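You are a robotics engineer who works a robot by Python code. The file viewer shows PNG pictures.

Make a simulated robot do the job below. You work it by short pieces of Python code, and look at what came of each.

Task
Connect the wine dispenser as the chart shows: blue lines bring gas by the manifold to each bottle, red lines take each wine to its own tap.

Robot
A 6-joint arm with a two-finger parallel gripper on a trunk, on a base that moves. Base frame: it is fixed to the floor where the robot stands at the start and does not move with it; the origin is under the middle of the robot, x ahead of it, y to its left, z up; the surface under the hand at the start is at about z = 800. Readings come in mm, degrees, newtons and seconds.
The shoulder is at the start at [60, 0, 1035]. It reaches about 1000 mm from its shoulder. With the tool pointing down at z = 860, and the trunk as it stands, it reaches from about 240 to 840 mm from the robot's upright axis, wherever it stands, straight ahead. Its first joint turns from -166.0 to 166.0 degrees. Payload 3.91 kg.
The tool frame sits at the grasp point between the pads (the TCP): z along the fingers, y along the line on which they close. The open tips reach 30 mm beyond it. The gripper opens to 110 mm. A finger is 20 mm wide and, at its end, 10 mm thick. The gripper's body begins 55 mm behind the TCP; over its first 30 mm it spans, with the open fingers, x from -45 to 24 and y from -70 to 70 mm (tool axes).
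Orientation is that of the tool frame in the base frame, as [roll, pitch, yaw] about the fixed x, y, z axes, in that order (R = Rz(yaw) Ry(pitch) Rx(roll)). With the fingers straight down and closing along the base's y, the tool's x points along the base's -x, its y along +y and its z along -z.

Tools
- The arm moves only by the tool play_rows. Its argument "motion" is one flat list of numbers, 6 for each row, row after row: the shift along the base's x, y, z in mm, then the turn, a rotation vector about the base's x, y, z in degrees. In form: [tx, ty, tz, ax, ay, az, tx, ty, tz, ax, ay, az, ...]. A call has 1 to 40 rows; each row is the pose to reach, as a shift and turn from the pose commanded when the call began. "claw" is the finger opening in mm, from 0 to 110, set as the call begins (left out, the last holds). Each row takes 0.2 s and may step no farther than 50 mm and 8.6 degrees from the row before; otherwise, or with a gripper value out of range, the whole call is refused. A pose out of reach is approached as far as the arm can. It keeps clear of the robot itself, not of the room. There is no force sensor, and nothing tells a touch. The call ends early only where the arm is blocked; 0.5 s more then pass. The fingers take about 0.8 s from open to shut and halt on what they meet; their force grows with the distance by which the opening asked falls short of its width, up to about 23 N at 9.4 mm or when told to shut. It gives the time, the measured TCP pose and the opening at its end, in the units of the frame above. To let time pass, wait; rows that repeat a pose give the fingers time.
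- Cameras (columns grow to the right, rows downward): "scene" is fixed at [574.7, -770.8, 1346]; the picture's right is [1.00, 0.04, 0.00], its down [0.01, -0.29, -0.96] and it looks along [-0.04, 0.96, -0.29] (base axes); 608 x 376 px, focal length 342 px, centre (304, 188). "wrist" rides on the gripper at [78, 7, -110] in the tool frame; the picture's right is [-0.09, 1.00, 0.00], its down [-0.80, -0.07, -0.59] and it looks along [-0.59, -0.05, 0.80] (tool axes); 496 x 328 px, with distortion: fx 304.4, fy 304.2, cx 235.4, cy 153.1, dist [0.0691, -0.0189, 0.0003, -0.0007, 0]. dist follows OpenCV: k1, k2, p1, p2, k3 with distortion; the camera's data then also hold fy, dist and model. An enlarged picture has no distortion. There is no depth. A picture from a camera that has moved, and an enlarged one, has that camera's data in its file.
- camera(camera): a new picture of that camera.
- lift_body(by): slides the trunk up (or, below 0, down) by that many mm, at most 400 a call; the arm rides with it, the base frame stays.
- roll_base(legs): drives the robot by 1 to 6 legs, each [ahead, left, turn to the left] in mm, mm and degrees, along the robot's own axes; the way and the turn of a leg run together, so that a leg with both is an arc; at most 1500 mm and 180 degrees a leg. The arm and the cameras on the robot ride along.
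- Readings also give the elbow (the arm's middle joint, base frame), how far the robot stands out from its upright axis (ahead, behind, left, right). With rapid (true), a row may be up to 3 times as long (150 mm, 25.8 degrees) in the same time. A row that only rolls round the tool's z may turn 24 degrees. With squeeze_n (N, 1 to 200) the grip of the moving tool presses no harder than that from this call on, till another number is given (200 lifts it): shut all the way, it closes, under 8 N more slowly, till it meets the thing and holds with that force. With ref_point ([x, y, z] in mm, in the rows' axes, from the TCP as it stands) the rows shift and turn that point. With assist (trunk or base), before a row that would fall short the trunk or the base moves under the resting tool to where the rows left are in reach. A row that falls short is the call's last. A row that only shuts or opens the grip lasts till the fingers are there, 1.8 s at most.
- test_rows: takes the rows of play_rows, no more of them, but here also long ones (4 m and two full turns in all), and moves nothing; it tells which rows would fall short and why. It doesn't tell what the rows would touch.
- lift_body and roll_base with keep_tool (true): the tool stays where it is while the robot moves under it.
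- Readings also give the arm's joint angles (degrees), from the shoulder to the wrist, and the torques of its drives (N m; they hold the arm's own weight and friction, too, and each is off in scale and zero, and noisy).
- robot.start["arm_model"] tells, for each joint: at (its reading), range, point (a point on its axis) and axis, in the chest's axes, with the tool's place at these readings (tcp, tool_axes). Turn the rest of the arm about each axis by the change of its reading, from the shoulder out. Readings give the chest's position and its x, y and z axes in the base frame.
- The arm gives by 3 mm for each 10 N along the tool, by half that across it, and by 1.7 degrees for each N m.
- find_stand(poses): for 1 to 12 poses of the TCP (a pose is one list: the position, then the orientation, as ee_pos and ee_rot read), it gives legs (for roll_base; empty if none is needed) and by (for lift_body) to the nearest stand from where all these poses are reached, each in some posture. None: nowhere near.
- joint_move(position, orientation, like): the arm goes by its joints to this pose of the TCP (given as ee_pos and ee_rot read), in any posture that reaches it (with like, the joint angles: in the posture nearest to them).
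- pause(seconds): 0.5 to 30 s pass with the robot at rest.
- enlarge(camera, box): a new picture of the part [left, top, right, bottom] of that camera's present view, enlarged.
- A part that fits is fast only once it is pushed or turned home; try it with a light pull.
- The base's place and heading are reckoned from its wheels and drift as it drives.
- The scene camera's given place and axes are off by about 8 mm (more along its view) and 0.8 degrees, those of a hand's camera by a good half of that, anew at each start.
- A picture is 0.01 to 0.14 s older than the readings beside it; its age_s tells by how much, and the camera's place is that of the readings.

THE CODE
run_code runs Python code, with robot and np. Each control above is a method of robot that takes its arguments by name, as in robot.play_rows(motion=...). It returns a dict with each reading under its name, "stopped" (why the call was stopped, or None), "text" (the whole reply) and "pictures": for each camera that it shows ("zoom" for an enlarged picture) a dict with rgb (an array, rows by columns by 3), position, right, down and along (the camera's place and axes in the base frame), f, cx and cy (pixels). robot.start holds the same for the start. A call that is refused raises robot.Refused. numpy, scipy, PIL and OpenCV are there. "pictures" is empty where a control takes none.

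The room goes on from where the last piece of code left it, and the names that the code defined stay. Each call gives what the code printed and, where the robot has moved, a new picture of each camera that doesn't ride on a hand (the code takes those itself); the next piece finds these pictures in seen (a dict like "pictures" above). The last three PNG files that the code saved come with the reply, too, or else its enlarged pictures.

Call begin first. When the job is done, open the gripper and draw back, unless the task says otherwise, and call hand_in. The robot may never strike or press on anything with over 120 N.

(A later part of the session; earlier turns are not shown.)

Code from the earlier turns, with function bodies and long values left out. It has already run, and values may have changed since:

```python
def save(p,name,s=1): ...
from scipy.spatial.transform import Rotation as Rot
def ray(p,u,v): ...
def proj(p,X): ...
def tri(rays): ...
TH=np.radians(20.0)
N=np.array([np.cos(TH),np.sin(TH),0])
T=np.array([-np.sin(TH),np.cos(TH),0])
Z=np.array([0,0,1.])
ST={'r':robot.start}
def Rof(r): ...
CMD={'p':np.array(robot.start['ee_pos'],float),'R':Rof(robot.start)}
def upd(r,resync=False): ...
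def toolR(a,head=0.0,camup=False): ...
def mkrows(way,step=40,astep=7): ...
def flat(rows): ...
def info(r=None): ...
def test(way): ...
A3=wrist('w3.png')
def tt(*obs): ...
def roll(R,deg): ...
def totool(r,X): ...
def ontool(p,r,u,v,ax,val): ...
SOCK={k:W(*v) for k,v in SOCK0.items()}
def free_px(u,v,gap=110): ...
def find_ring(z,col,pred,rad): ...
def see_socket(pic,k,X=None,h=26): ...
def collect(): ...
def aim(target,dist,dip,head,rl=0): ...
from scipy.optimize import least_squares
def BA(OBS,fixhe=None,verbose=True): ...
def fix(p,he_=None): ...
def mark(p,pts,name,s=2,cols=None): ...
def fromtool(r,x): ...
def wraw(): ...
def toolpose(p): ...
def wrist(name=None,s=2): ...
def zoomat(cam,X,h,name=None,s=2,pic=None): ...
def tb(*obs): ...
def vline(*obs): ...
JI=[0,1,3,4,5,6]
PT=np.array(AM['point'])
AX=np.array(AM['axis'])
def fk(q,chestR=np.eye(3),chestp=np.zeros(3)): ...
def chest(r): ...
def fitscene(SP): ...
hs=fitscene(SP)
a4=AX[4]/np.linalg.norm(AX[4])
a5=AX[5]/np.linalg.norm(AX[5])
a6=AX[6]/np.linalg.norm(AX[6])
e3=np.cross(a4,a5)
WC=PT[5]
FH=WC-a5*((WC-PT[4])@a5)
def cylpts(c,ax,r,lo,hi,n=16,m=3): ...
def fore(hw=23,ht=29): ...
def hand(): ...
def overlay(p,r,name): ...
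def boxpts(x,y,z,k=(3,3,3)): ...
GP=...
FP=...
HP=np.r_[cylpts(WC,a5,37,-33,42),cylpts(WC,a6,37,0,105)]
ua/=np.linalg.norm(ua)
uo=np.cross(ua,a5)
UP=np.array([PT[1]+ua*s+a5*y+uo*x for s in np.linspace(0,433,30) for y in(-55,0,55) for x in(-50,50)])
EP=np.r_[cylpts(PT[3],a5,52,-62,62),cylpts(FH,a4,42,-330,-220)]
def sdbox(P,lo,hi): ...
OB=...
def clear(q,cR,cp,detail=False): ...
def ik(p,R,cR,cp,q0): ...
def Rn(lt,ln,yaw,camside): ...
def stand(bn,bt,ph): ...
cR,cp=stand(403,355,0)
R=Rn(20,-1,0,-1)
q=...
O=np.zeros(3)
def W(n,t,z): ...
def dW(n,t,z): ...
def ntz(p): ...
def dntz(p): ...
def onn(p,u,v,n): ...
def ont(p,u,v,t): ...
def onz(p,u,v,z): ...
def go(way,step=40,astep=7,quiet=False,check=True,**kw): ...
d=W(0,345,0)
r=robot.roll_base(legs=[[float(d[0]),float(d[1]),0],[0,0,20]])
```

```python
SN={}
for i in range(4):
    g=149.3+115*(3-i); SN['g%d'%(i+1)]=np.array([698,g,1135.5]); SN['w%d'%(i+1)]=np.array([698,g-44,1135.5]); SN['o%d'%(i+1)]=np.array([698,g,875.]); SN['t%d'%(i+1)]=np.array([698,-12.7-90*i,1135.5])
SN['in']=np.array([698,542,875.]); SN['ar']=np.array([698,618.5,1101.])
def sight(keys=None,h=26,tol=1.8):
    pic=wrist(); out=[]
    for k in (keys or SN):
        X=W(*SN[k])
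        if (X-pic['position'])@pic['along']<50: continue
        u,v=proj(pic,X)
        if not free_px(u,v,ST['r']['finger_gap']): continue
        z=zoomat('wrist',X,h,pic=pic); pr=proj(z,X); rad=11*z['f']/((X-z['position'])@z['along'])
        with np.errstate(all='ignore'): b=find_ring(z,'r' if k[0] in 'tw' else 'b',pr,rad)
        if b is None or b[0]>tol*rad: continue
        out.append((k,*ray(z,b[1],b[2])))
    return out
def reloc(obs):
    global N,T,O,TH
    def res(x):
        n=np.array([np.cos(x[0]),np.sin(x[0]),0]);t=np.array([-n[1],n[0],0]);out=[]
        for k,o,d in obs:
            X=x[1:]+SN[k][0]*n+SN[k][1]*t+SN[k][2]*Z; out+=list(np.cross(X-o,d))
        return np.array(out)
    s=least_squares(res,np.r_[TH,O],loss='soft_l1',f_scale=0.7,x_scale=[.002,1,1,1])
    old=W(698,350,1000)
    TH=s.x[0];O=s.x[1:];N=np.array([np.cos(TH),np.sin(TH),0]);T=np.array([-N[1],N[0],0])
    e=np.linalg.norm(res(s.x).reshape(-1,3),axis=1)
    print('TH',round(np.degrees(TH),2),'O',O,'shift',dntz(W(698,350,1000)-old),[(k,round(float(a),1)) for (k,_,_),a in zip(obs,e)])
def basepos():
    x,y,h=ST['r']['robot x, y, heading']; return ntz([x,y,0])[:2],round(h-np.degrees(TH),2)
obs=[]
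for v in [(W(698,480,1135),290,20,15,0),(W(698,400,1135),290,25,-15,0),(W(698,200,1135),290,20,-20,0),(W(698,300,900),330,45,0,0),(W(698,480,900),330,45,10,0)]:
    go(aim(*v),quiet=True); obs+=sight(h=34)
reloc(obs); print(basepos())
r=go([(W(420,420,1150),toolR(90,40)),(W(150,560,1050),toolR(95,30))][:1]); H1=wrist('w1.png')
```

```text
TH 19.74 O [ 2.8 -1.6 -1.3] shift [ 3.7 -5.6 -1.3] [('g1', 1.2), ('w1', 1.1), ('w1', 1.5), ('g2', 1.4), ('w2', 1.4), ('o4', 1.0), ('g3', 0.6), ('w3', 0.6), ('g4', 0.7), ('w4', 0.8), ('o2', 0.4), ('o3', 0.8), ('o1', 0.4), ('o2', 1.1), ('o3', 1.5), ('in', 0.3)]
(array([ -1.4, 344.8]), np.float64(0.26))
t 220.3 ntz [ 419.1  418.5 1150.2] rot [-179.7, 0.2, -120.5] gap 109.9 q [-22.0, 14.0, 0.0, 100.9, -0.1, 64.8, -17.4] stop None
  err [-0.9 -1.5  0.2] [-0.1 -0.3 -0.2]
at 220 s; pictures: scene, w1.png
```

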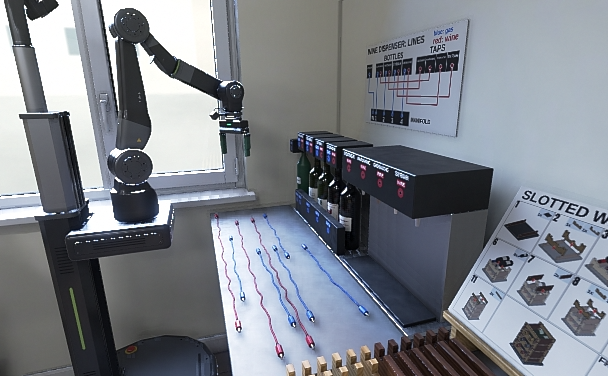

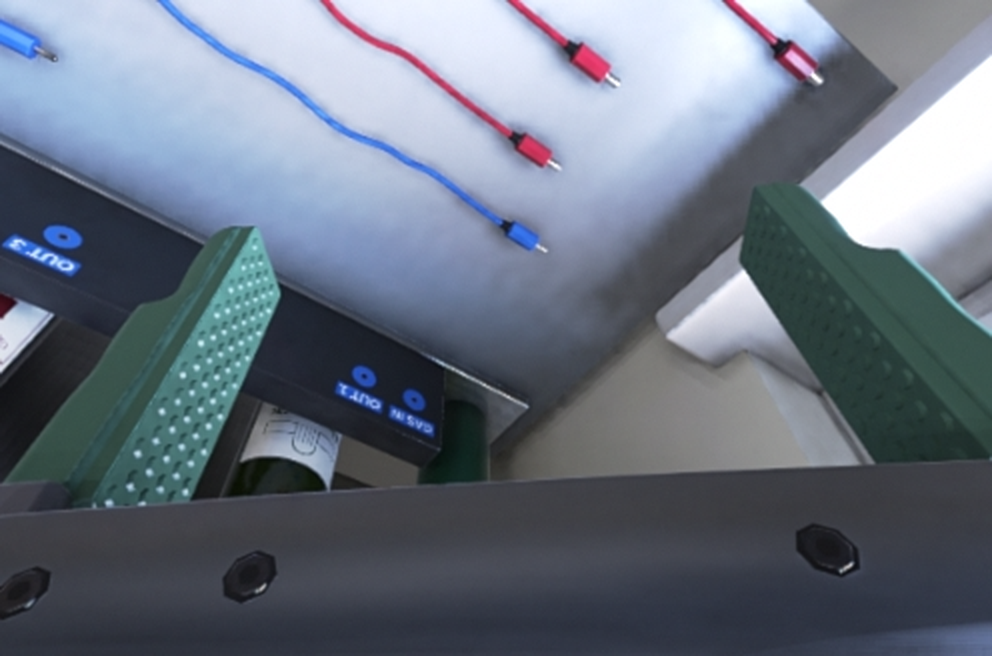

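```python
print('table corner',ntz(onz(H1,897/2,88/2,800)),ntz(onz(H1,808/2,0,800)))
r=go([(W(455,345,1320),toolR(80,0))])
r=robot.roll_base(legs=[[130,0,0]]); upd(r,True); print(basepos(),r['stopped'])
z=robot.enlarge(camera='scene',box=[40,150,330,329])['pictures']['zoom']; save(z,'w1.png',2)
```

```text
table corner [309.5 696.  800. ] [308.1 597.9 800. ]
t 222.1 ntz [ 453.9  345.5 1319.5] rot [179.8, 10.0, -160.5] gap 109.9 q [-10.6, 5.6, 0.0, 82.4, -1.7, 82.2, 11.1] stop None
  err [-1.1  0.5 -0.5] [ 0.2 -0.  -0.2]
(array([120.9, 344.4]), np.float64(0.46)) None
at 224 s; pictures: scene, w1.png
```

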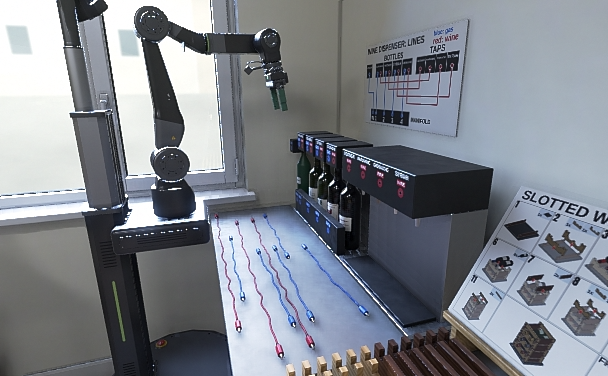

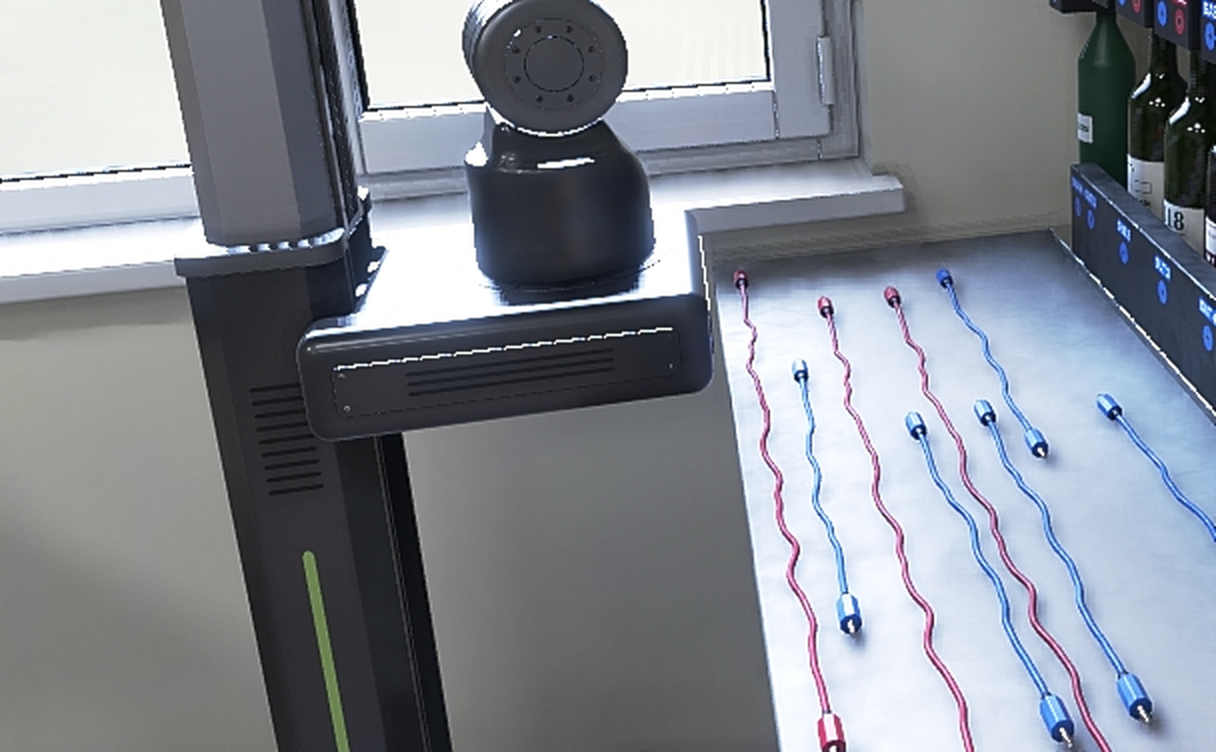

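```python
zf=fix(z,hs)
for t_ in (170,185,200): print(t_,ntz(ont(zf,700/2,391/2,t_)),ntz(ont(zf,700/2,296/2,t_)),ntz(ont(zf,322/2,440/2,t_)))
print('mast',ntz(ont(zf,432/2,650/2,400)),ntz(ont(zf,392/2,650/2,300)))
r=robot.roll_base(legs=[[130,0,0]]); upd(r,True); print(basepos(),r['stopped'])
r=robot.roll_base(legs=[[100,0,0]]); upd(r,True); print(basepos(),r['stopped']); print(r['text'])
z=robot.enlarge(camera='scene',box=[110,170,330,306])['pictures']['zoom']; save(z,'w1.png',2)
```

```text
170 [280.8 170.  879.4] [287.2 170.  957.3] [ 16.3 170.  879. ]
185 [280.8 185.  872.8] [287.3 185.  951.8] [ 12.6 185.  872.4]
200 [280.7 200.  866.3] [287.3 200.  946.3] [  8.8 200.  865.9]
mast [ 19.8 400.  553.4] [  9.5 300.  620.9]
(array([249.8, 343.2]), np.float64(0.16)) None
(array([350.4, 346.7]), np.float64(-0.14)) None
clock: 226.8
ee_pos: [645.9, 593.8, 1317.2]
ee_rot: [180.0, 10.1, -160.8]
finger_gap: 109.9
joint angles: [-10.6, 5.6, 0.0, 82.4, -1.8, 82.1, 11.0]
joint torques: [-1.4, -9.25, 0.91, -10.67, -1.12, -0.09, 0.06]
elbow: [267.7, 457.1, 1555.5]
trunk travel left (down, up): [-538.0, 2.0]
robot x, y, heading: [215.5, 443.1, 19.6]
stands out: [490.0, 280.0, 280.0, 280.0]
chest position: [216.6, 440.1, 1122.0]
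chest axes: [[0.9423, 0.3349, -0.0006], [-0.3349, 0.9423, -0.0001], [0.0005, 0.0003, 1.0]]
at 227 s; pictures: scene, w1.png
```

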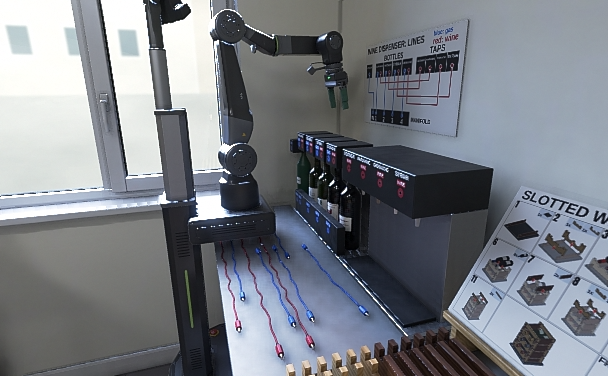

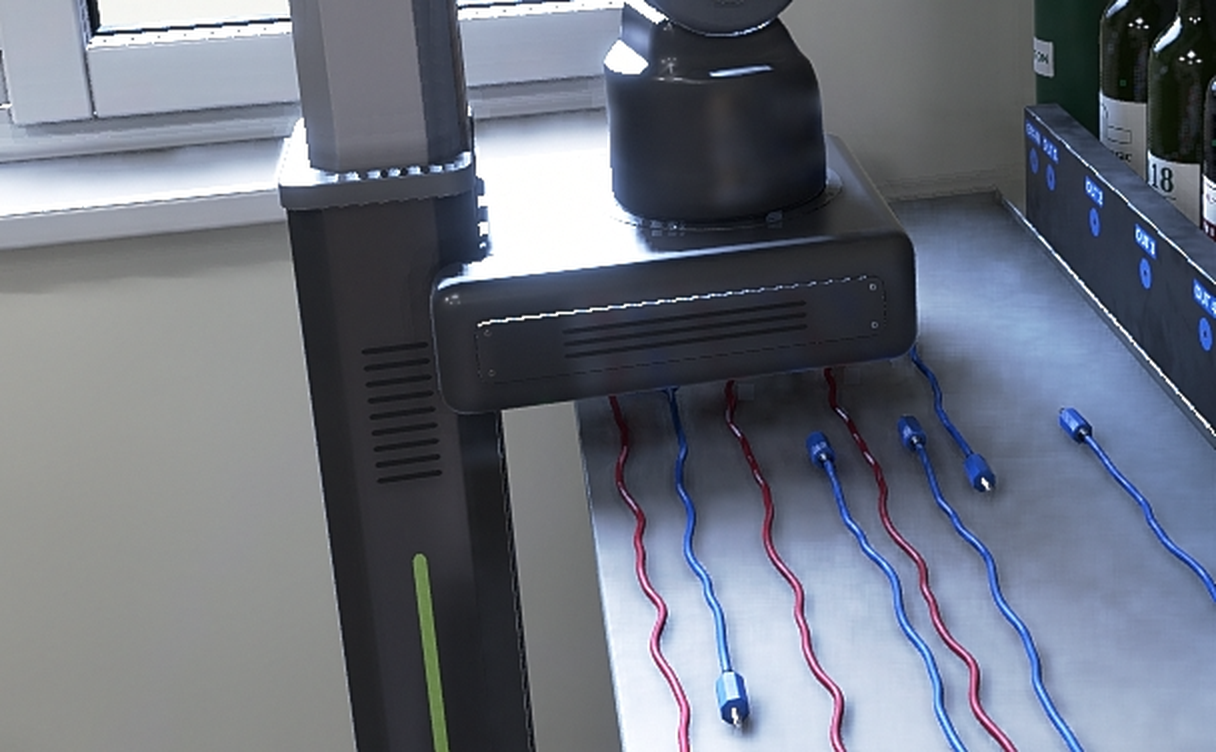

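```python
r=robot.roll_base(legs=[[42,0,0]]); upd(r,True); print(basepos(),r['stopped'])
z=robot.enlarge(camera='scene',box=[170,220,270,282])['pictures']['zoom']; zf=fix(z,hs)
g=(255*(z['rgb']/255.)**0.6).astype(np.uint8); save(g,'w1.png',2)
r=go([(W(800,420,1330),toolR(85,0))]); H2=wrist('w2.png')
```

```text
(array([390.7, 344. ]), np.float64(-0.34)) None
t 229.2 ntz [ 798.5  419.2 1330.8] rot [-179.8, 5.2, -160.4] gap 109.9 q [-24.2, 2.5, 0.0, 83.1, -2.2, 89.7, 24.2] stop None
  err [-1.5 -0.8  0.8] [-0.2 -0.2 -0.2]
at 229 s; pictures: scene, w1.png, w2.png
```

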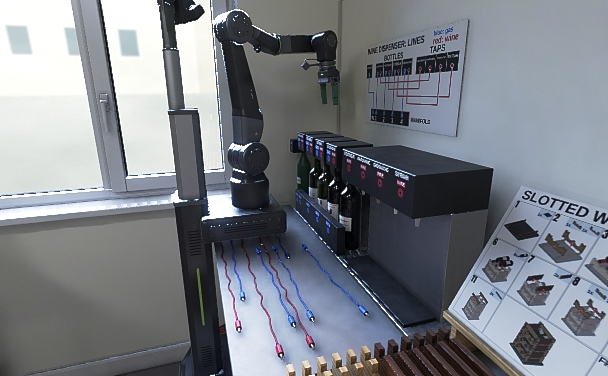

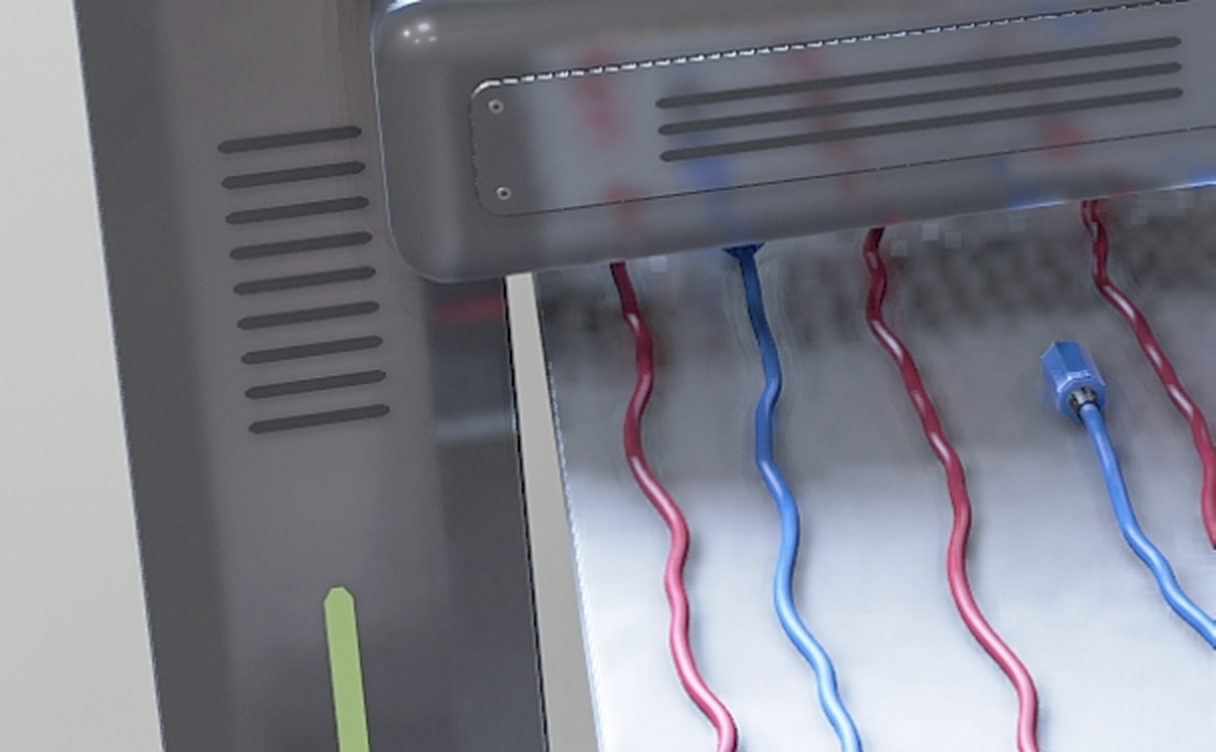

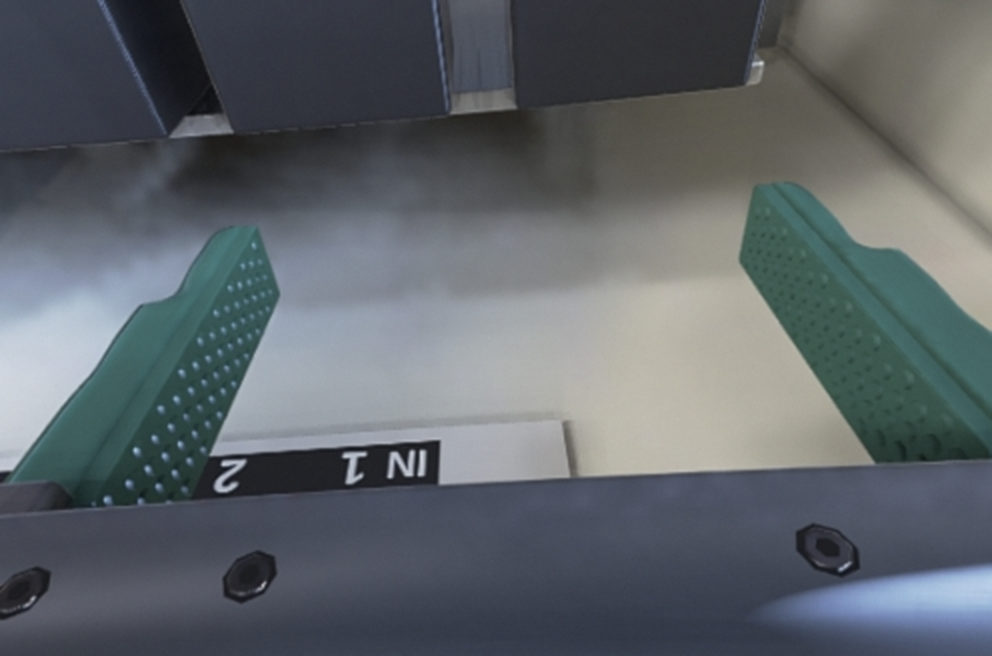

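```python
for t_ in (290,400): print([ntz(ont(zf,u/2,v/2,t_)) for u,v in((506,290),(525,520),(545,745))])
print([ntz(onz(zf,u/2,v/2,800)) for u,v in((535,290),(568,520),(604,745))])
q=[-32,64,0,91,-27,40,-35]
for bn in (391,403):
  cR,cp=stand(bn,344,0)
  for lt,ln,tn in((18,-1,917),(20,-1,917),(22,-1,917),(20,-3,920),(20,0,916)):
    R=Rn(lt,ln,0,-1); tip=np.array([tn,490,806.]); q,e=ik(tip-30*R[:,2],R,cR,cp,q); print(bn,lt,ln,clear(q,cR,cp,True)[:4])
save(H2,'w2.png')
```

```text
[array([296.3, 290. , 821.3]), array([295.9, 290. , 745.1]), array([295.9, 290. , 668. ])]
[array([297.4, 400. , 772.6]), array([296.9, 400. , 689.4]), array([297. , 400. , 605.3])]
[array([305.4, 335.3, 800. ]), array([306.2, 177.9, 800. ]), array([307.7,  54.2, 800. ])]
391 18 -1 [(2.3, ('fore', 'heads')), (4.3, ('grip', 'wall')), (7.0, ('fore', 'panel')), (8.3, ('elbow', 'heads'))]
391 20 -1 [(4.3, ('grip', 'wall')), (6.3, ('fore', 'heads')), (7.9, ('elbow', 'heads')), (11.1, ('fore', 'reg'))]
391 22 -1 [(4.2, ('grip', 'wall')), (5.9, ('elbow', 'heads')), (6.8, ('fore', 'reg')), (10.3, ('fore', 'heads'))]
391 20 -3 [(3.8, ('grip', 'wall')), (5.9, ('fore', 'heads')), (5.9, ('fore', 'reg')), (8.3, ('elbow', 'heads'))]
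391 20 0 [(4.0, ('grip', 'wall')), (6.6, ('fore', 'heads')), (7.1, ('elbow', 'heads')), (11.0, ('fore', 'panel'))]
403 18 -1 [(3.7, ('fore', 'heads')), (4.3, ('grip', 'wall')), (5.5, ('fore', 'panel')), (12.2, ('elbow', 'heads'))]
403 20 -1 [(4.3, ('grip', 'wall')), (7.6, ('fore', 'heads')), (9.7, ('fore', 'panel')), (11.3, ('elbow', 'heads'))]
403 22 -1 [(4.2, ('grip', 'wall')), (8.5, ('fore', 'reg')), (9.3, ('elbow', 'heads')), (11.6, ('fore', 'heads'))]
403 20 -3 [(3.8, ('grip', 'wall')), (6.7, ('fore', 'heads')), (8.5, ('fore', 'reg')), (9.6, ('fore', 'panel'))]
403 20 0 [(4.0, ('grip', 'wall')), (8.1, ('fore', 'heads')), (9.5, ('fore', 'panel')), (11.0, ('elbow', 'heads'))]
at 229 s; pictures: w2.png
```

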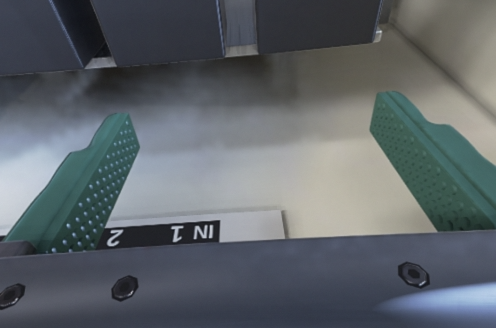

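```python
def RW(lt,ln=0,yaw=0,cs=-1): return np.c_[N,T,Z]@Rn(lt,ln,yaw,cs)
J=[]
r=go([(W(820,450,1300),RW(10)),(W(840,470,1280),RW(20))]); J.append(wrist('w1.png'))
r=go([(W(880,540,1270),RW(20))],step=25); J.append(wrist('w2.png'))
r=go([(W(790,520,1260),RW(20))],step=25); J.append(wrist('w3.png'))
```

```text
t 233.1 ntz [ 840.7  473.  1277.7] rot [179.8, -20.0, -70.2] gap 109.9 q [-35.5, 17.3, 0.0, 80.1, -16.3, 94.4, -54.3] stop None
  err [ 0.7  3.  -2.3] [-0.   0.2 -0. ]
t 234.5 ntz [ 879.4  540.5 1268. ] rot [179.8, -20.0, -70.2] gap 109.9 q [-39.2, 26.4, 0.0, 69.5, -15.5, 96.9, -51.1] stop None
  err [-0.6  0.5 -2. ] [-0.   0.2 -0. ]
t 235.9 ntz [ 790.2  519.9 1260.7] rot [179.9, -20.0, -70.2] gap 109.9 q [-44.7, 15.6, 0.0, 84.8, -14.2, 94.0, -44.7] stop None
  err [ 0.2 -0.1  0.7] [-0.   0.1  0. ]
at 236 s; pictures: scene, w1.png, w2.png, w3.png
```

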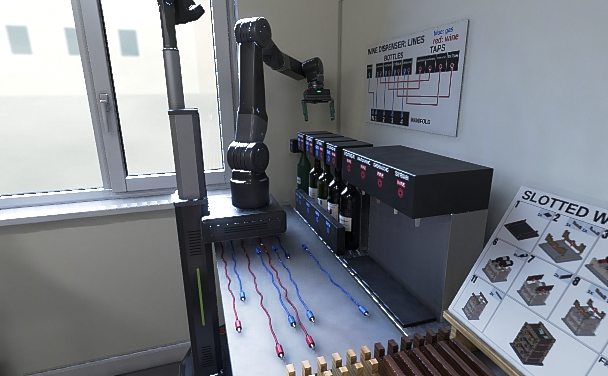

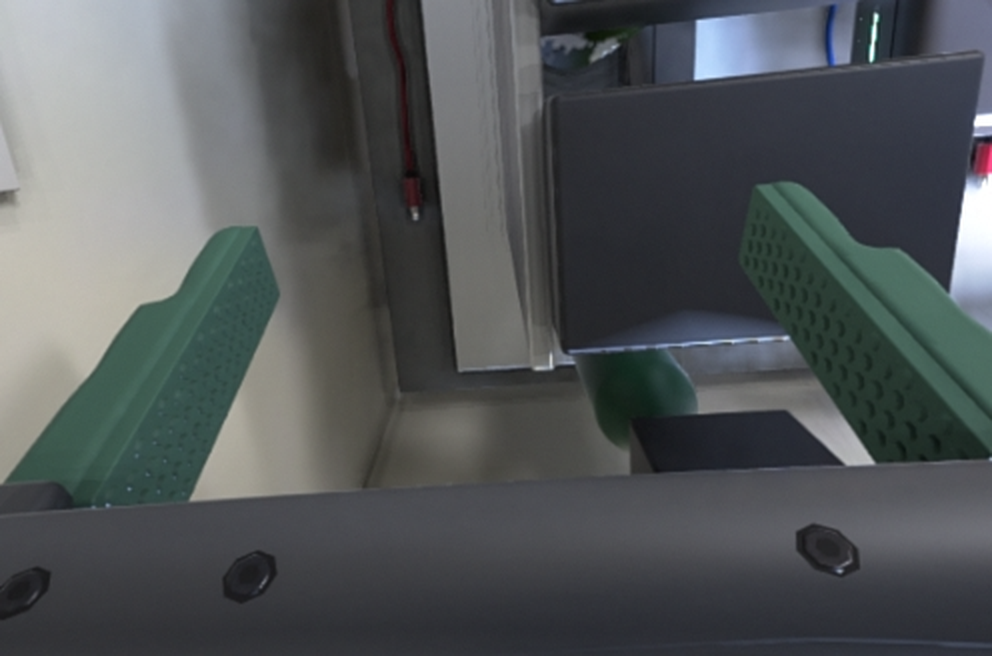

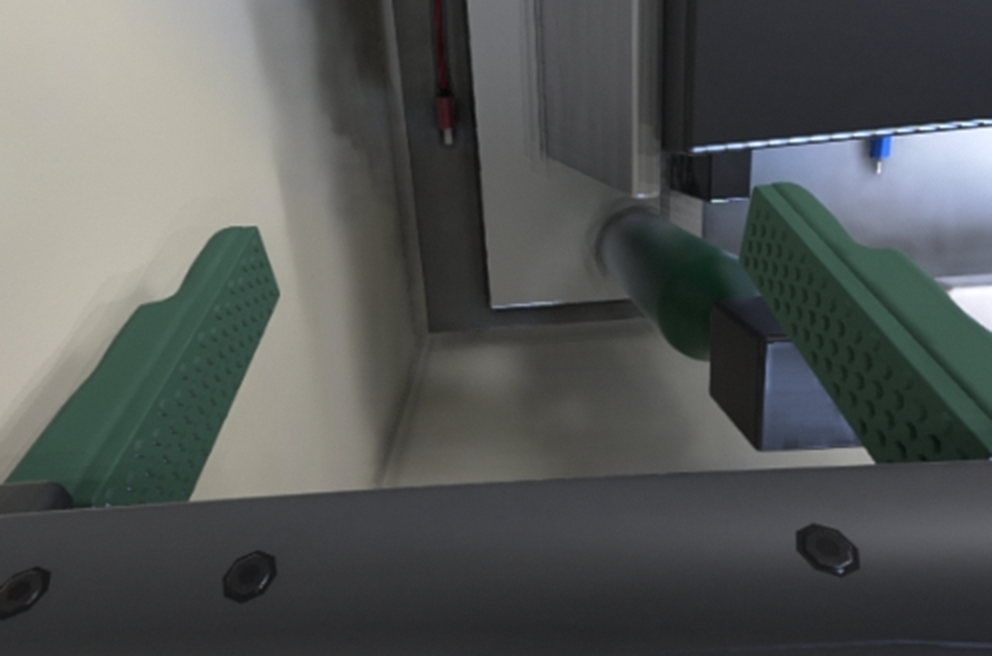

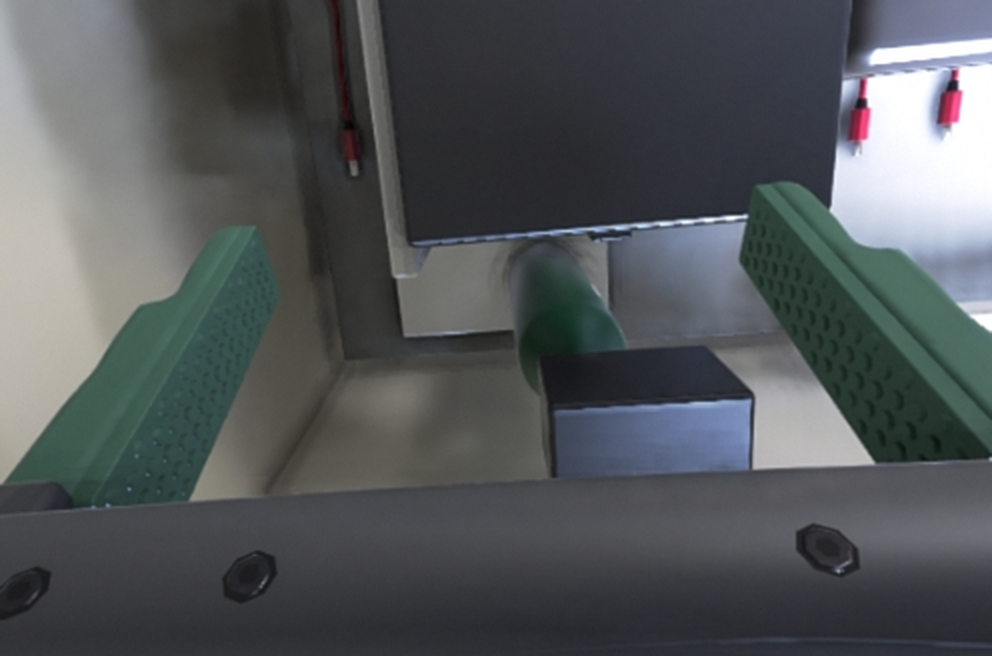

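```python
print('plug',tt((J[0],412,191),(J[1],445,112),(J[2],349,144)), ntz(onz(J[1],445/2,112/2,807)))
print('head corner',tt((J[0],565,352),(J[1],693,153),(J[2],410,246)))
print('panel corner rear',tt((J[0],533,369),(J[1],635,197),(J[2],393,277)),'front',tt((J[0],552,368),(J[1],658,196),(J[2],417,276)))
print('reg top rear R',tt((J[1],765,340),(J[2],551,406)),'bottom',tt((J[0],631,419),(J[1],710,306),(J[2],539,357)),'top rear L',ntz(onz(J[1],760/2,450/2,1140)))
print('plate corner',tt((J[0],458,371),(J[1],492,307),(J[2],404,337)))
print('table corner',tt((J[0],400,393),(J[1],428,332),(J[2],345,359)))
print('chart corner',tt((J[0],18,188),(H2,562,421)),tt((J[0],18,188),(A3,571,209)))
print('wall corner',ntz(vline((J[0],366,485),(J[1],388,485),(J[2],272,495))))
print('plate edge',[ntz(onz(J[1],u/2,v/2,808)) for u,v in((466,0),(475,112),(491,300))],'table edge',[ntz(onz(J[1],u/2,v/2,800)) for u,v in((392,0),(405,130),(427,325))])
print('cyl',ntz(vline((J[1],690,290),(J[2],571,340),(J[0],645,395))))
```

```text
plug (array([917. , 486.7, 816.7]), array([1. , 0.4, 1. ])) [917.9 486.1 807. ]
head corner (array([ 819.5,  515.8, 1188.2]), array([0.9, 0.8, 0.8]))
panel corner rear (array([ 830.7,  531.1, 1163.3]), array([0.9, 0.1, 1. ])) front (array([ 822.5,  531.7, 1161.8]), array([1.2, 0.1, 1.2]))
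reg top rear R (array([ 774.5,  596.2, 1141.3]), array([0.7, 0.7])) bottom (array([ 774.8,  599.2, 1080. ]), array([0.9, 1. , 1.7])) top rear L [ 773.9  648.  1140. ]
plate corner (array([889.6, 668.5, 820.8]), array([1.6, 0.9, 1.2]))
table corner (array([955.2, 694.9, 802.4]), array([2.4, 1.3, 2.1]))
chart corner (array([ 968.4,  443.5, 1226.6]), array([0.4, 0.4])) (array([ 966.2,  444.9, 1228.1]), array([2.1, 2.1]))
wall corner [964.7 718.7   1.3]
plate edge [array([891.1, 398.9, 808. ]), array([891.1, 488.5, 808. ]), array([890.3, 664.1, 808. ])] table edge [array([954.8, 391.9, 800. ]), array([956.6, 498.4, 800. ]), array([956.8, 687.3, 800. ])]
cyl [746.6 626.    1.3]
at 236 s; pictures: none, as the robot has not moved
```

```python
O=O+dW(-9.5,2,0); print(basepos())
OB['reg']=((697,593,1080),(785,647,1142)); OB['heads']=((697,84,1100),(829,514,1188)); OB['panel']=((830,69,800),(841,531,1163))
def tp():
    p=wraw(); a,R=toolpose(p); return ntz(a),R
r=go([(W(885,530,1260),RW(20))],step=25,claw=100)
r=go([(W(898,530,1260),RW(20))],step=5); g0=r['finger_gap']
for n_ in np.arange(900,925,1.0):
    r=go((W(n_,530,1260),None),quiet=True); a,R=tp()
    print(n_,a,r['finger_gap'],r['joint torques'][:4])
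    if r['finger_gap']<g0-0.5 or n_-a[0]>4: break
r=go((W(895,530,1260),None))
```

```text
(array([400.2, 342. ]), np.float64(-0.34))
t 237.2 ntz [ 883.8  531.6 1258.5] rot [179.8, -20.1, -70.2] gap 100.0 q [-39.0, 25.6, 0.0, 72.2, -15.5, 94.9, -50.8] stop None
  err [-1.2  1.6 -1.5] [-0.1  0.2 -0. ]
t 238.3 ntz [ 895.7  531.4 1257.1] rot [179.8, -20.1, -70.2] gap 100.0 q [-38.1, 27.1, 0.0, 70.4, -15.7, 95.1, -51.7] stop None
  err [-2.3  1.4 -2.9] [-0.1  0.2 -0. ]
900.0 [ 900.1  531.1 1258.5] 100.0 [-1.59, -17.35, 0.97, -9.71]
901.0 [ 900.7  531.8 1258.4] 100.0 [-1.38, -17.42, 1.37, -10.09]
902.0 [ 902.6  532.1 1259.3] 100.0 [-1.57, -17.31, 1.03, -9.8]
903.0 [ 903.4  530.4 1260.8] 100.0 [-1.39, -17.55, 1.13, -9.95]
904.0 [ 904.1  530.7 1261.2] 100.0 [-1.43, -17.5, 0.92, -9.81]
905.0 [ 904.6  530.7 1259.1] 100.0 [-1.32, -17.33, 0.97, -9.85]
906.0 [ 905.   530.8 1259.6] 100.0 [-1.61, -17.5, 1.18, -9.72]
907.0 [ 907.1  530.6 1260.4] 100.0 [-1.66, -18.33, 0.86, -9.82]
908.0 [ 907.6  531.9 1259. ] 100.0 [-1.33, -17.65, 1.12, -9.93]
909.0 [ 908.6  530.5 1259.8] 100.0 [-1.59, -17.58, 1.09, -10.01]
910.0 [ 910.1  530.4 1257.6] 100.0 [-1.56, -18.29, 1.23, -9.27]
911.0 [ 909.5  532.3 1259.9] 100.0 [-1.33, -17.79, 0.87, -9.96]
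912.0 [ 912.   531.2 1259.1] 100.0 [-1.57, -18.11, 1.1, -10.06]
913.0 [ 914.5  530.7 1258.6] 100.0 [-1.98, -18.2, 1.13, -9.89]
914.0 [ 913.8  530.3 1260.2] 100.0 [-1.91, -18.17, 1.12, -9.95]
915.0 [ 913.8  530.4 1260.2] 100.0 [-1.55, -18.32, 1.11, -9.62]
916.0 [ 914.4  530.8 1260.1] 100.0 [-1.21, -17.89, 1.13, -10.13]
917.0 [ 915.9  529.7 1259. ] 99.9 [-1.43, -18.75, 1.01, -9.61]
918.0 [ 916.   529.8 1259.1] 99.8 [-1.1, -18.26, 0.94, -10.92]
919.0 [ 916.9  529.7 1259.6] 99.1 [-2.04, -18.11, 0.87, -12.13]
t 249.5 ntz [ 893.   530.6 1259.2] rot [-180.0, -20.1, -70.3] gap 100.1 q [-38.1, 26.6, 0.0, 70.8, -15.8, 95.0, -51.8] stop None
  err [-2.   0.6 -0.8] [-0.1  0.  -0. ]
at 250 s; pictures: scene
```

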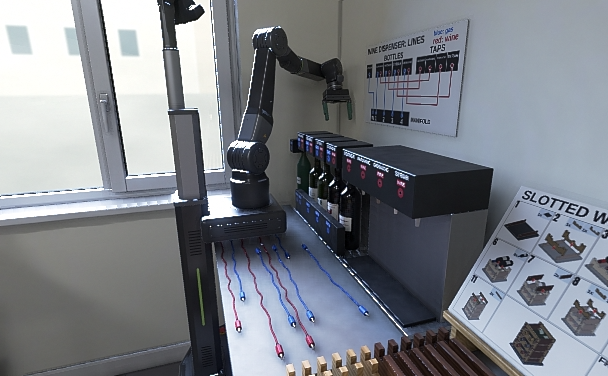

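```python
OB['wall']=((980,-2e3,0),(2e3,2e3,3e3)); OB['chart']=((972,-116,1225),(982,444,1520))
def state():
    r=ST['r']; a,R=tp(); Mn=np.c_[N,T,Z]; cR,cp=chest(r); cR=Mn.T@cR; cp=ntz(cp)
    f=fk(r['joint angles'],cR,cp); cp=cp+a-f['tool'][1]
    tip=a+30*(Mn.T@R[:,2])
    return tip,cR,cp,clear(r['joint angles'],cR,cp,True)
tip,cR,cp,c=state(); print(tip,cp,c)
q=ST['r']['joint angles']
for lt,ln,tn in((18,-2,922),(20,-2,922),(21,-2,922),(22,-2,922),(20,-1,921),(20,-3,923)):
    R=Rn(lt,ln,0,-1); q,e=ik(np.array([tn,486,805.])-30*R[:,2],R,cR,cp,[-32,64,0,91,-27,40,-35]); print(lt,ln,clear(q,cR,cp,True)[:5])
def tipgo(n,t,z,R,**kw):
    return go((W(n,t,z)-30*R[:,2],R),**kw)
R20=RW(20.5,0)
tipgo(911,495,1235,R20,claw=50,step=10)
for z_ in (1180,1130,1100,1075,1055,1030,1000):
    r=tipgo(911,492,z_,R20,step=10,quiet=True); tip,cR,cp,c=state(); print(tip,c[:3],r['joint torques'])
    if abs(tip[2]-z_)>4 or c[0][0]<5: break
K1=wrist('w1.png')
```

```text
[ 894.4  518.4 1231.5] [ 401.6  342.4 1123.2] [(28.3, ('fore', 'lwall')), (28.7, ('grip', 'wall')), (36.6, ('hand', 'wall')), (60.2, ('hand', 'lwall')), (64.1, ('grip', 'chart'))]
18 -2 [(-1.5, ('fore', 'heads')), (3.3, ('fore', 'panel')), (3.6, ('grip', 'wall')), (8.2, ('elbow', 'heads')), (15.1, ('fore', 'reg'))]
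20 -2 [(2.4, ('fore', 'heads')), (3.5, ('grip', 'wall')), (5.5, ('elbow', 'heads')), (7.5, ('fore', 'panel')), (10.5, ('fore', 'reg'))]
21 -2 [(3.5, ('grip', 'wall')), (3.8, ('fore', 'heads')), (5.8, ('elbow', 'heads')), (8.8, ('fore', 'reg')), (9.7, ('fore', 'panel'))]
22 -2 [(3.5, ('grip', 'wall')), (4.7, ('elbow', 'heads')), (6.3, ('fore', 'heads')), (6.6, ('fore', 'reg')), (11.8, ('fore', 'panel'))]
20 -1 [(2.3, ('fore', 'heads')), (3.3, ('grip', 'wall')), (5.2, ('elbow', 'heads')), (7.4, ('fore', 'panel')), (12.9, ('fore', 'reg'))]
20 -3 [(1.7, ('fore', 'heads')), (3.8, ('grip', 'wall')), (6.0, ('elbow', 'heads')), (7.6, ('fore', 'panel')), (8.8, ('fore', 'reg'))]
t 250.9 ntz [ 908.2  506.3 1262.8] rot [179.8, -20.2, -70.1] gap 50.4 q [-34.9, 26.8, 0.0, 70.2, -16.4, 94.8, -55.0] stop None
  err [-2.8  0.8 -0.3] [0.3 0.2 0.1]
[ 909.2  493.  1179.9] [(13.8, ('grip', 'wall')), (21.9, ('hand', 'wall')), (47.0, ('grip', 'chart'))] [-1.77, -17.88, 1.2, -9.12, -1.37, 0.23, 0.04]
[ 912.5  491.8 1126.2] [(10.7, ('grip', 'wall')), (18.9, ('hand', 'wall')), (32.5, ('grip', 'heads'))] [-0.99, -18.21, 1.02, -9.06, -1.28, 0.24, 0.01]
[ 911.4  492.6 1098.8] [(11.9, ('grip', 'wall')), (19.8, ('hand', 'wall')), (20.2, ('grip', 'panel'))] [-1.97, -18.86, 1.23, -8.77, -1.18, 0.36, 0.03]
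[ 909.4  491.1 1075.7] [(11.1, ('grip', 'panel')), (13.9, ('grip', 'wall')), (22.0, ('hand', 'wall'))] [-1.51, -19.37, 0.99, -7.86, -1.14, 0.31, 0.0]
[ 908.9  492.6 1052.8] [(10.5, ('grip', 'panel')), (14.3, ('grip', 'wall')), (22.5, ('grip', 'heads'))] [-1.27, -19.19, 0.82, -7.73, -1.21, 0.27, 0.05]
[ 910.5  493.2 1029.3] [(12.2, ('grip', 'panel')), (12.6, ('grip', 'wall')), (20.7, ('hand', 'wall'))] [-1.87, -20.16, 1.16, -7.17, -1.06, 0.38, 0.03]
[ 909.6  493.2 1001.1] [(11.2, ('grip', 'panel')), (13.5, ('grip', 'wall')), (21.7, ('hand', 'wall'))] [-1.97, -20.58, 0.91, -6.67, -0.95, 0.45, 0.01]
at 259 s; pictures: scene, w1.png
```

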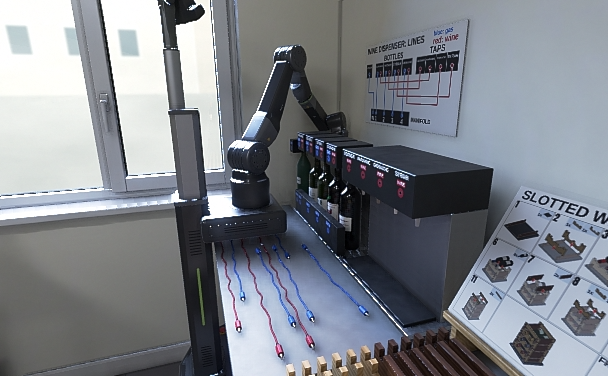

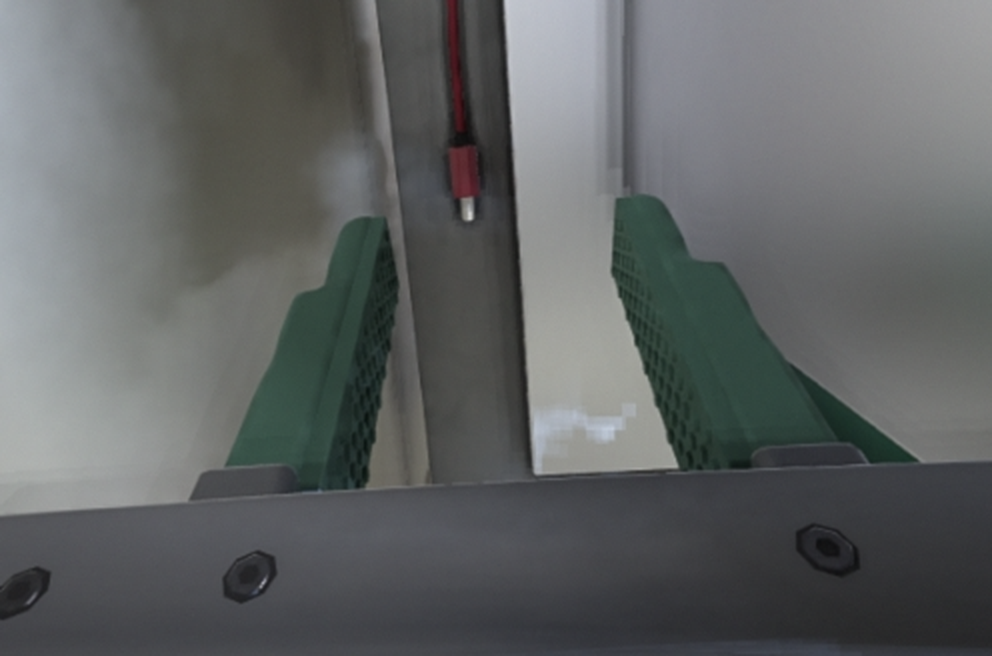

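```python
EP=np.r_[cylpts(PT[3],a5,52,-62,62),cylpts(FH,a4,34,-260,-195,16,6),cylpts(FH,a4,44,-330,-265)]
tip,cR,cp,c=state(); q0=[-34,64,0,91,-27,40,-35]
best=[]
for tn in(919,922):
  for t_ in(480,490):
    for lt in(20,21.5,23,24.5):
      for ln in(-2,0,2):
        R=Rn(lt,ln,0,-1); q,e=ik(np.array([tn,t_,805.])-30*R[:,2],R,cR,cp,q0); c=clear(q,cR,cp,True); best.append((c[0][0],tn,t_,lt,ln,c[:3]))
for b in sorted(best,reverse=True)[:6]+sorted([b for b in best if b[1]==922],reverse=True)[:5]: print(b)
R21=RW(21.5,-1)
for z_ in (960,930,900,875):
    r=tipgo(914,490,z_,R21,step=10,quiet=True); tip,cR,cp,c=state(); print(tip,c[:3],r['joint torques'])
    if abs(tip[2]-z_)>4 or c[0][0]<5: break
K2=wrist('w1.png'); K2z=zoomat('wrist',W(925,484,808),45,'w2.png')
```

```text
(5.1, 919, 490, 20, -2, [(5.1, ('fore', 'heads')), (6.5, ('grip', 'wall')), (6.6, ('fore', 'reg'))])
(4.9, 919, 490, 21.5, -2, [(4.9, ('fore', 'reg')), (6.5, ('grip', 'wall')), (8.3, ('fore', 'heads'))])
(4.7, 919, 480, 23, -2, [(4.7, ('fore', 'heads')), (5.3, ('fore', 'reg')), (5.9, ('elbow', 'heads'))])
(4.0, 919, 490, 24.5, 0, [(4.0, ('grip', 'wall')), (4.1, ('fore', 'reg')), (13.5, ('hand', 'wall'))])
(4.0, 919, 490, 23, 0, [(4.0, ('grip', 'wall')), (7.2, ('fore', 'reg')), (11.3, ('fore', 'heads'))])
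(4.0, 919, 490, 21.5, 0, [(4.0, ('grip', 'wall')), (8.3, ('fore', 'heads')), (10.4, ('fore', 'reg'))])
(3.5, 922, 490, 21.5, -2, [(3.5, ('grip', 'wall')), (6.6, ('fore', 'reg')), (7.9, ('fore', 'heads'))])
(3.5, 922, 490, 20, -2, [(3.5, ('grip', 'wall')), (4.7, ('fore', 'heads')), (7.0, ('elbow', 'heads'))])
(3.4, 922, 490, 23, -2, [(3.4, ('grip', 'wall')), (5.0, ('fore', 'reg')), (10.9, ('fore', 'heads'))])
(3.4, 922, 480, 24.5, -2, [(3.4, ('grip', 'wall')), (4.3, ('fore', 'reg')), (7.2, ('fore', 'heads'))])
(3.4, 922, 480, 23, -2, [(3.4, ('grip', 'wall')), (4.4, ('fore', 'heads')), (5.8, ('elbow', 'heads'))])
[912.4 490.8 958.7] [(11.6, ('grip', 'wall')), (12.6, ('grip', 'panel')), (21.7, ('hand', 'wall'))] [-1.67, -20.38, 1.0, -6.4, -0.96, 0.28, 0.0]
[912.3 491.8 928.4] [(11.6, ('grip', 'wall')), (12.5, ('grip', 'panel')), (20.8, ('fore', 'reg'))] [-2.09, -21.97, 0.95, -5.56, -0.89, 0.39, 0.01]
[914.3 489.3 898.6] [(9.6, ('grip', 'wall')), (14.5, ('grip', 'panel')), (18.0, ('fore', 'reg'))] [-1.98, -21.88, 0.92, -5.56, -0.81, 0.35, 0.04]
[916.1 489.5 874.4] [(7.9, ('grip', 'wall')), (14.8, ('fore', 'reg')), (16.1, ('grip', 'panel'))] [-5.86, -18.52, 0.97, -0.69, -0.86, 0.37, 0.05]
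at 264 s; pictures: scene, w1.png, w2.png
```

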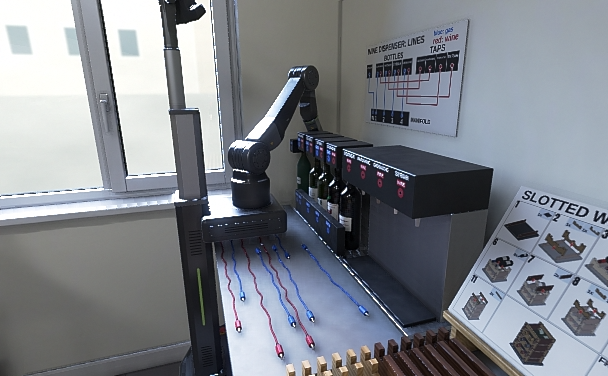

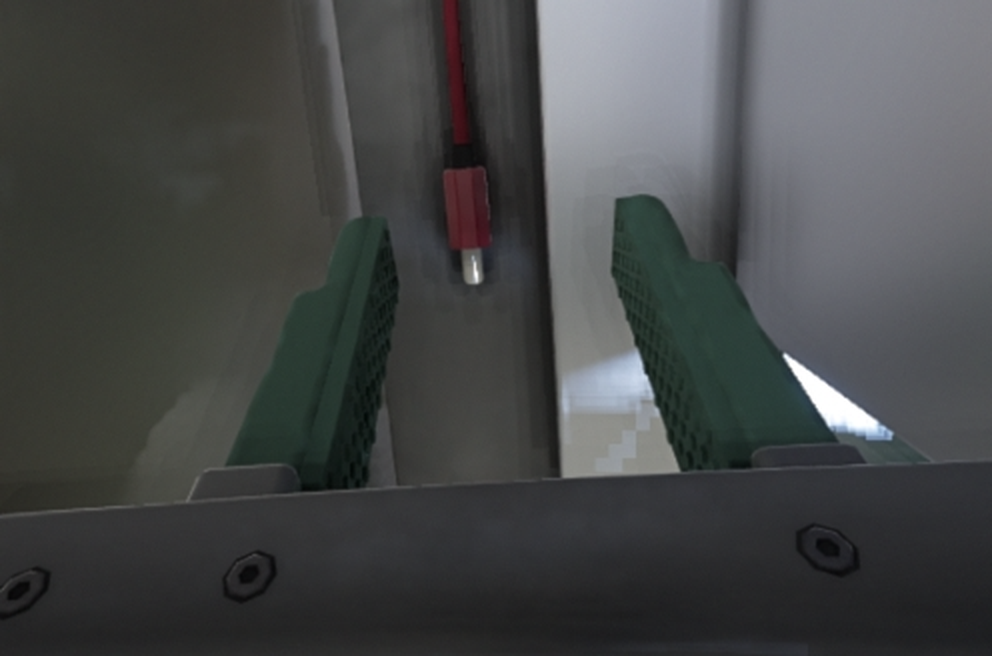

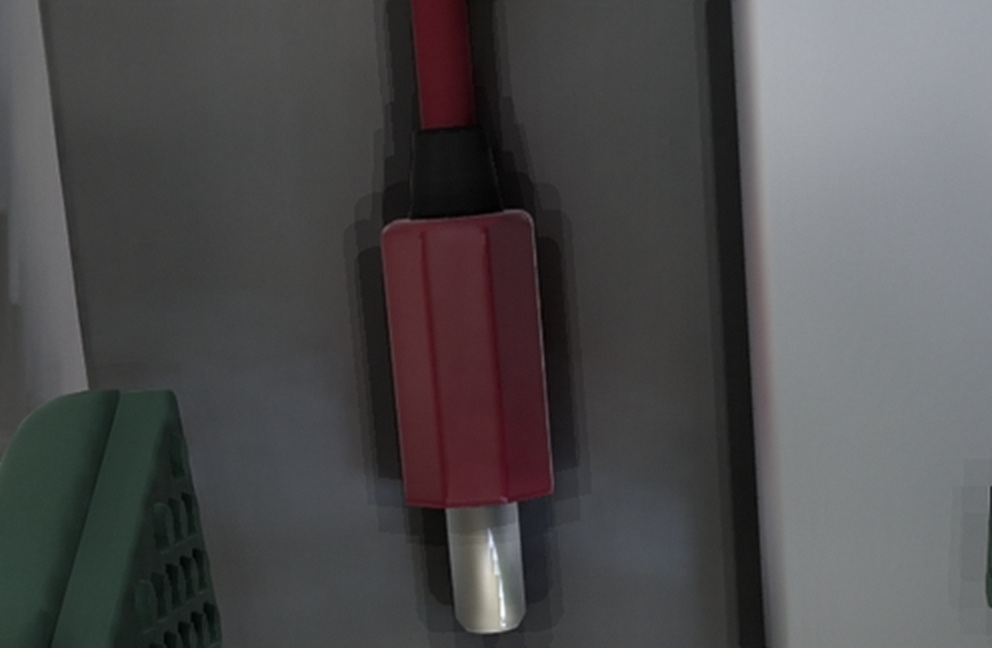

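```python
rc=ST['r']; tipc,cRc,cpc,_=state()
r=tipgo(914,490,895,R21,step=10); print(r['joint torques'])
def jaxes(q,cR,cp):
    f=fk(q,cR,cp); return [(f[j][0]@(AX[j]/np.linalg.norm(AX[j])),f[j][0]@PT[j]+f[j][1]) for j in JI],f
ax,f=jaxes(rc['joint angles'],cRc,cpc)
dtau=np.array([-3.9,3.9,4.4])
for nm,P in (('reg',[785,593,1141]),('head',[829,514,1188]),('panel',[841,531,1163]),('cyl',[785,600,1060])):
    P=np.array(P,float); Jm=np.array([np.cross(a,P-p) for a,p in ax[:3]])/1000
    loc=f[4][0].T@(P-f[4][1])-FH
    print(nm,'F',np.linalg.solve(Jm,-dtau),'in forearm frame: along',round(-loc@a4),'lat',round(loc@a5),'thick',round(loc@e3))
print('FH',f[4][0]@FH+f[4][1],'axis',(f[4][0]@a4).round(2).tolist(),'lat',(f[4][0]@a5).round(2).tolist(),'e3',(f[4][0]@e3).round(2).tolist(),rc['joint angles'],'elbow',f[3][0]@PT[3]+f[3][1],ntz(rc['elbow']))
z=zoomat('scene',W(780,560,1200),40,'w1.png')
```

```text
t 264.5 ntz [912.  503.  922.7] rot [-179.2, -21.4, -70.6] gap 50.4 q [-34.5, 53.2, 0.0, 91.4, -23.9, 49.6, -37.6] stop None
  err [-1.5  2.  -0.2] [ 0.1  0.3 -0. ]
[-1.13, -22.09, 0.89, -5.33, -0.71, 0.48, 0.03]
reg F [15.9  0.4 10.1] in forearm frame: along 92 lat 37 thick -13
head F [20.  -1.2 12.2] in forearm frame: along 136 lat -53 thick -33
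panel F [17.8 -1.4 10.6] in forearm frame: along 104 lat -48 thick -28
cyl F [13.7 -1.1  7.8] in forearm frame: along 22 lat 59 thick -47
FH [ 860.5  610.7 1078.5] axis [0.45, 0.31, -0.84] lat [-0.8, 0.55, -0.23] e3 [0.39, 0.78, 0.49] [-34.4, 55.7, 0.0, 91.3, -24.9, 47.4, -36.2] elbow [ 733.5  523.7 1407.8] [ 730.9  525.6 1405.9]
at 264 s; pictures: scene, w1.png
```

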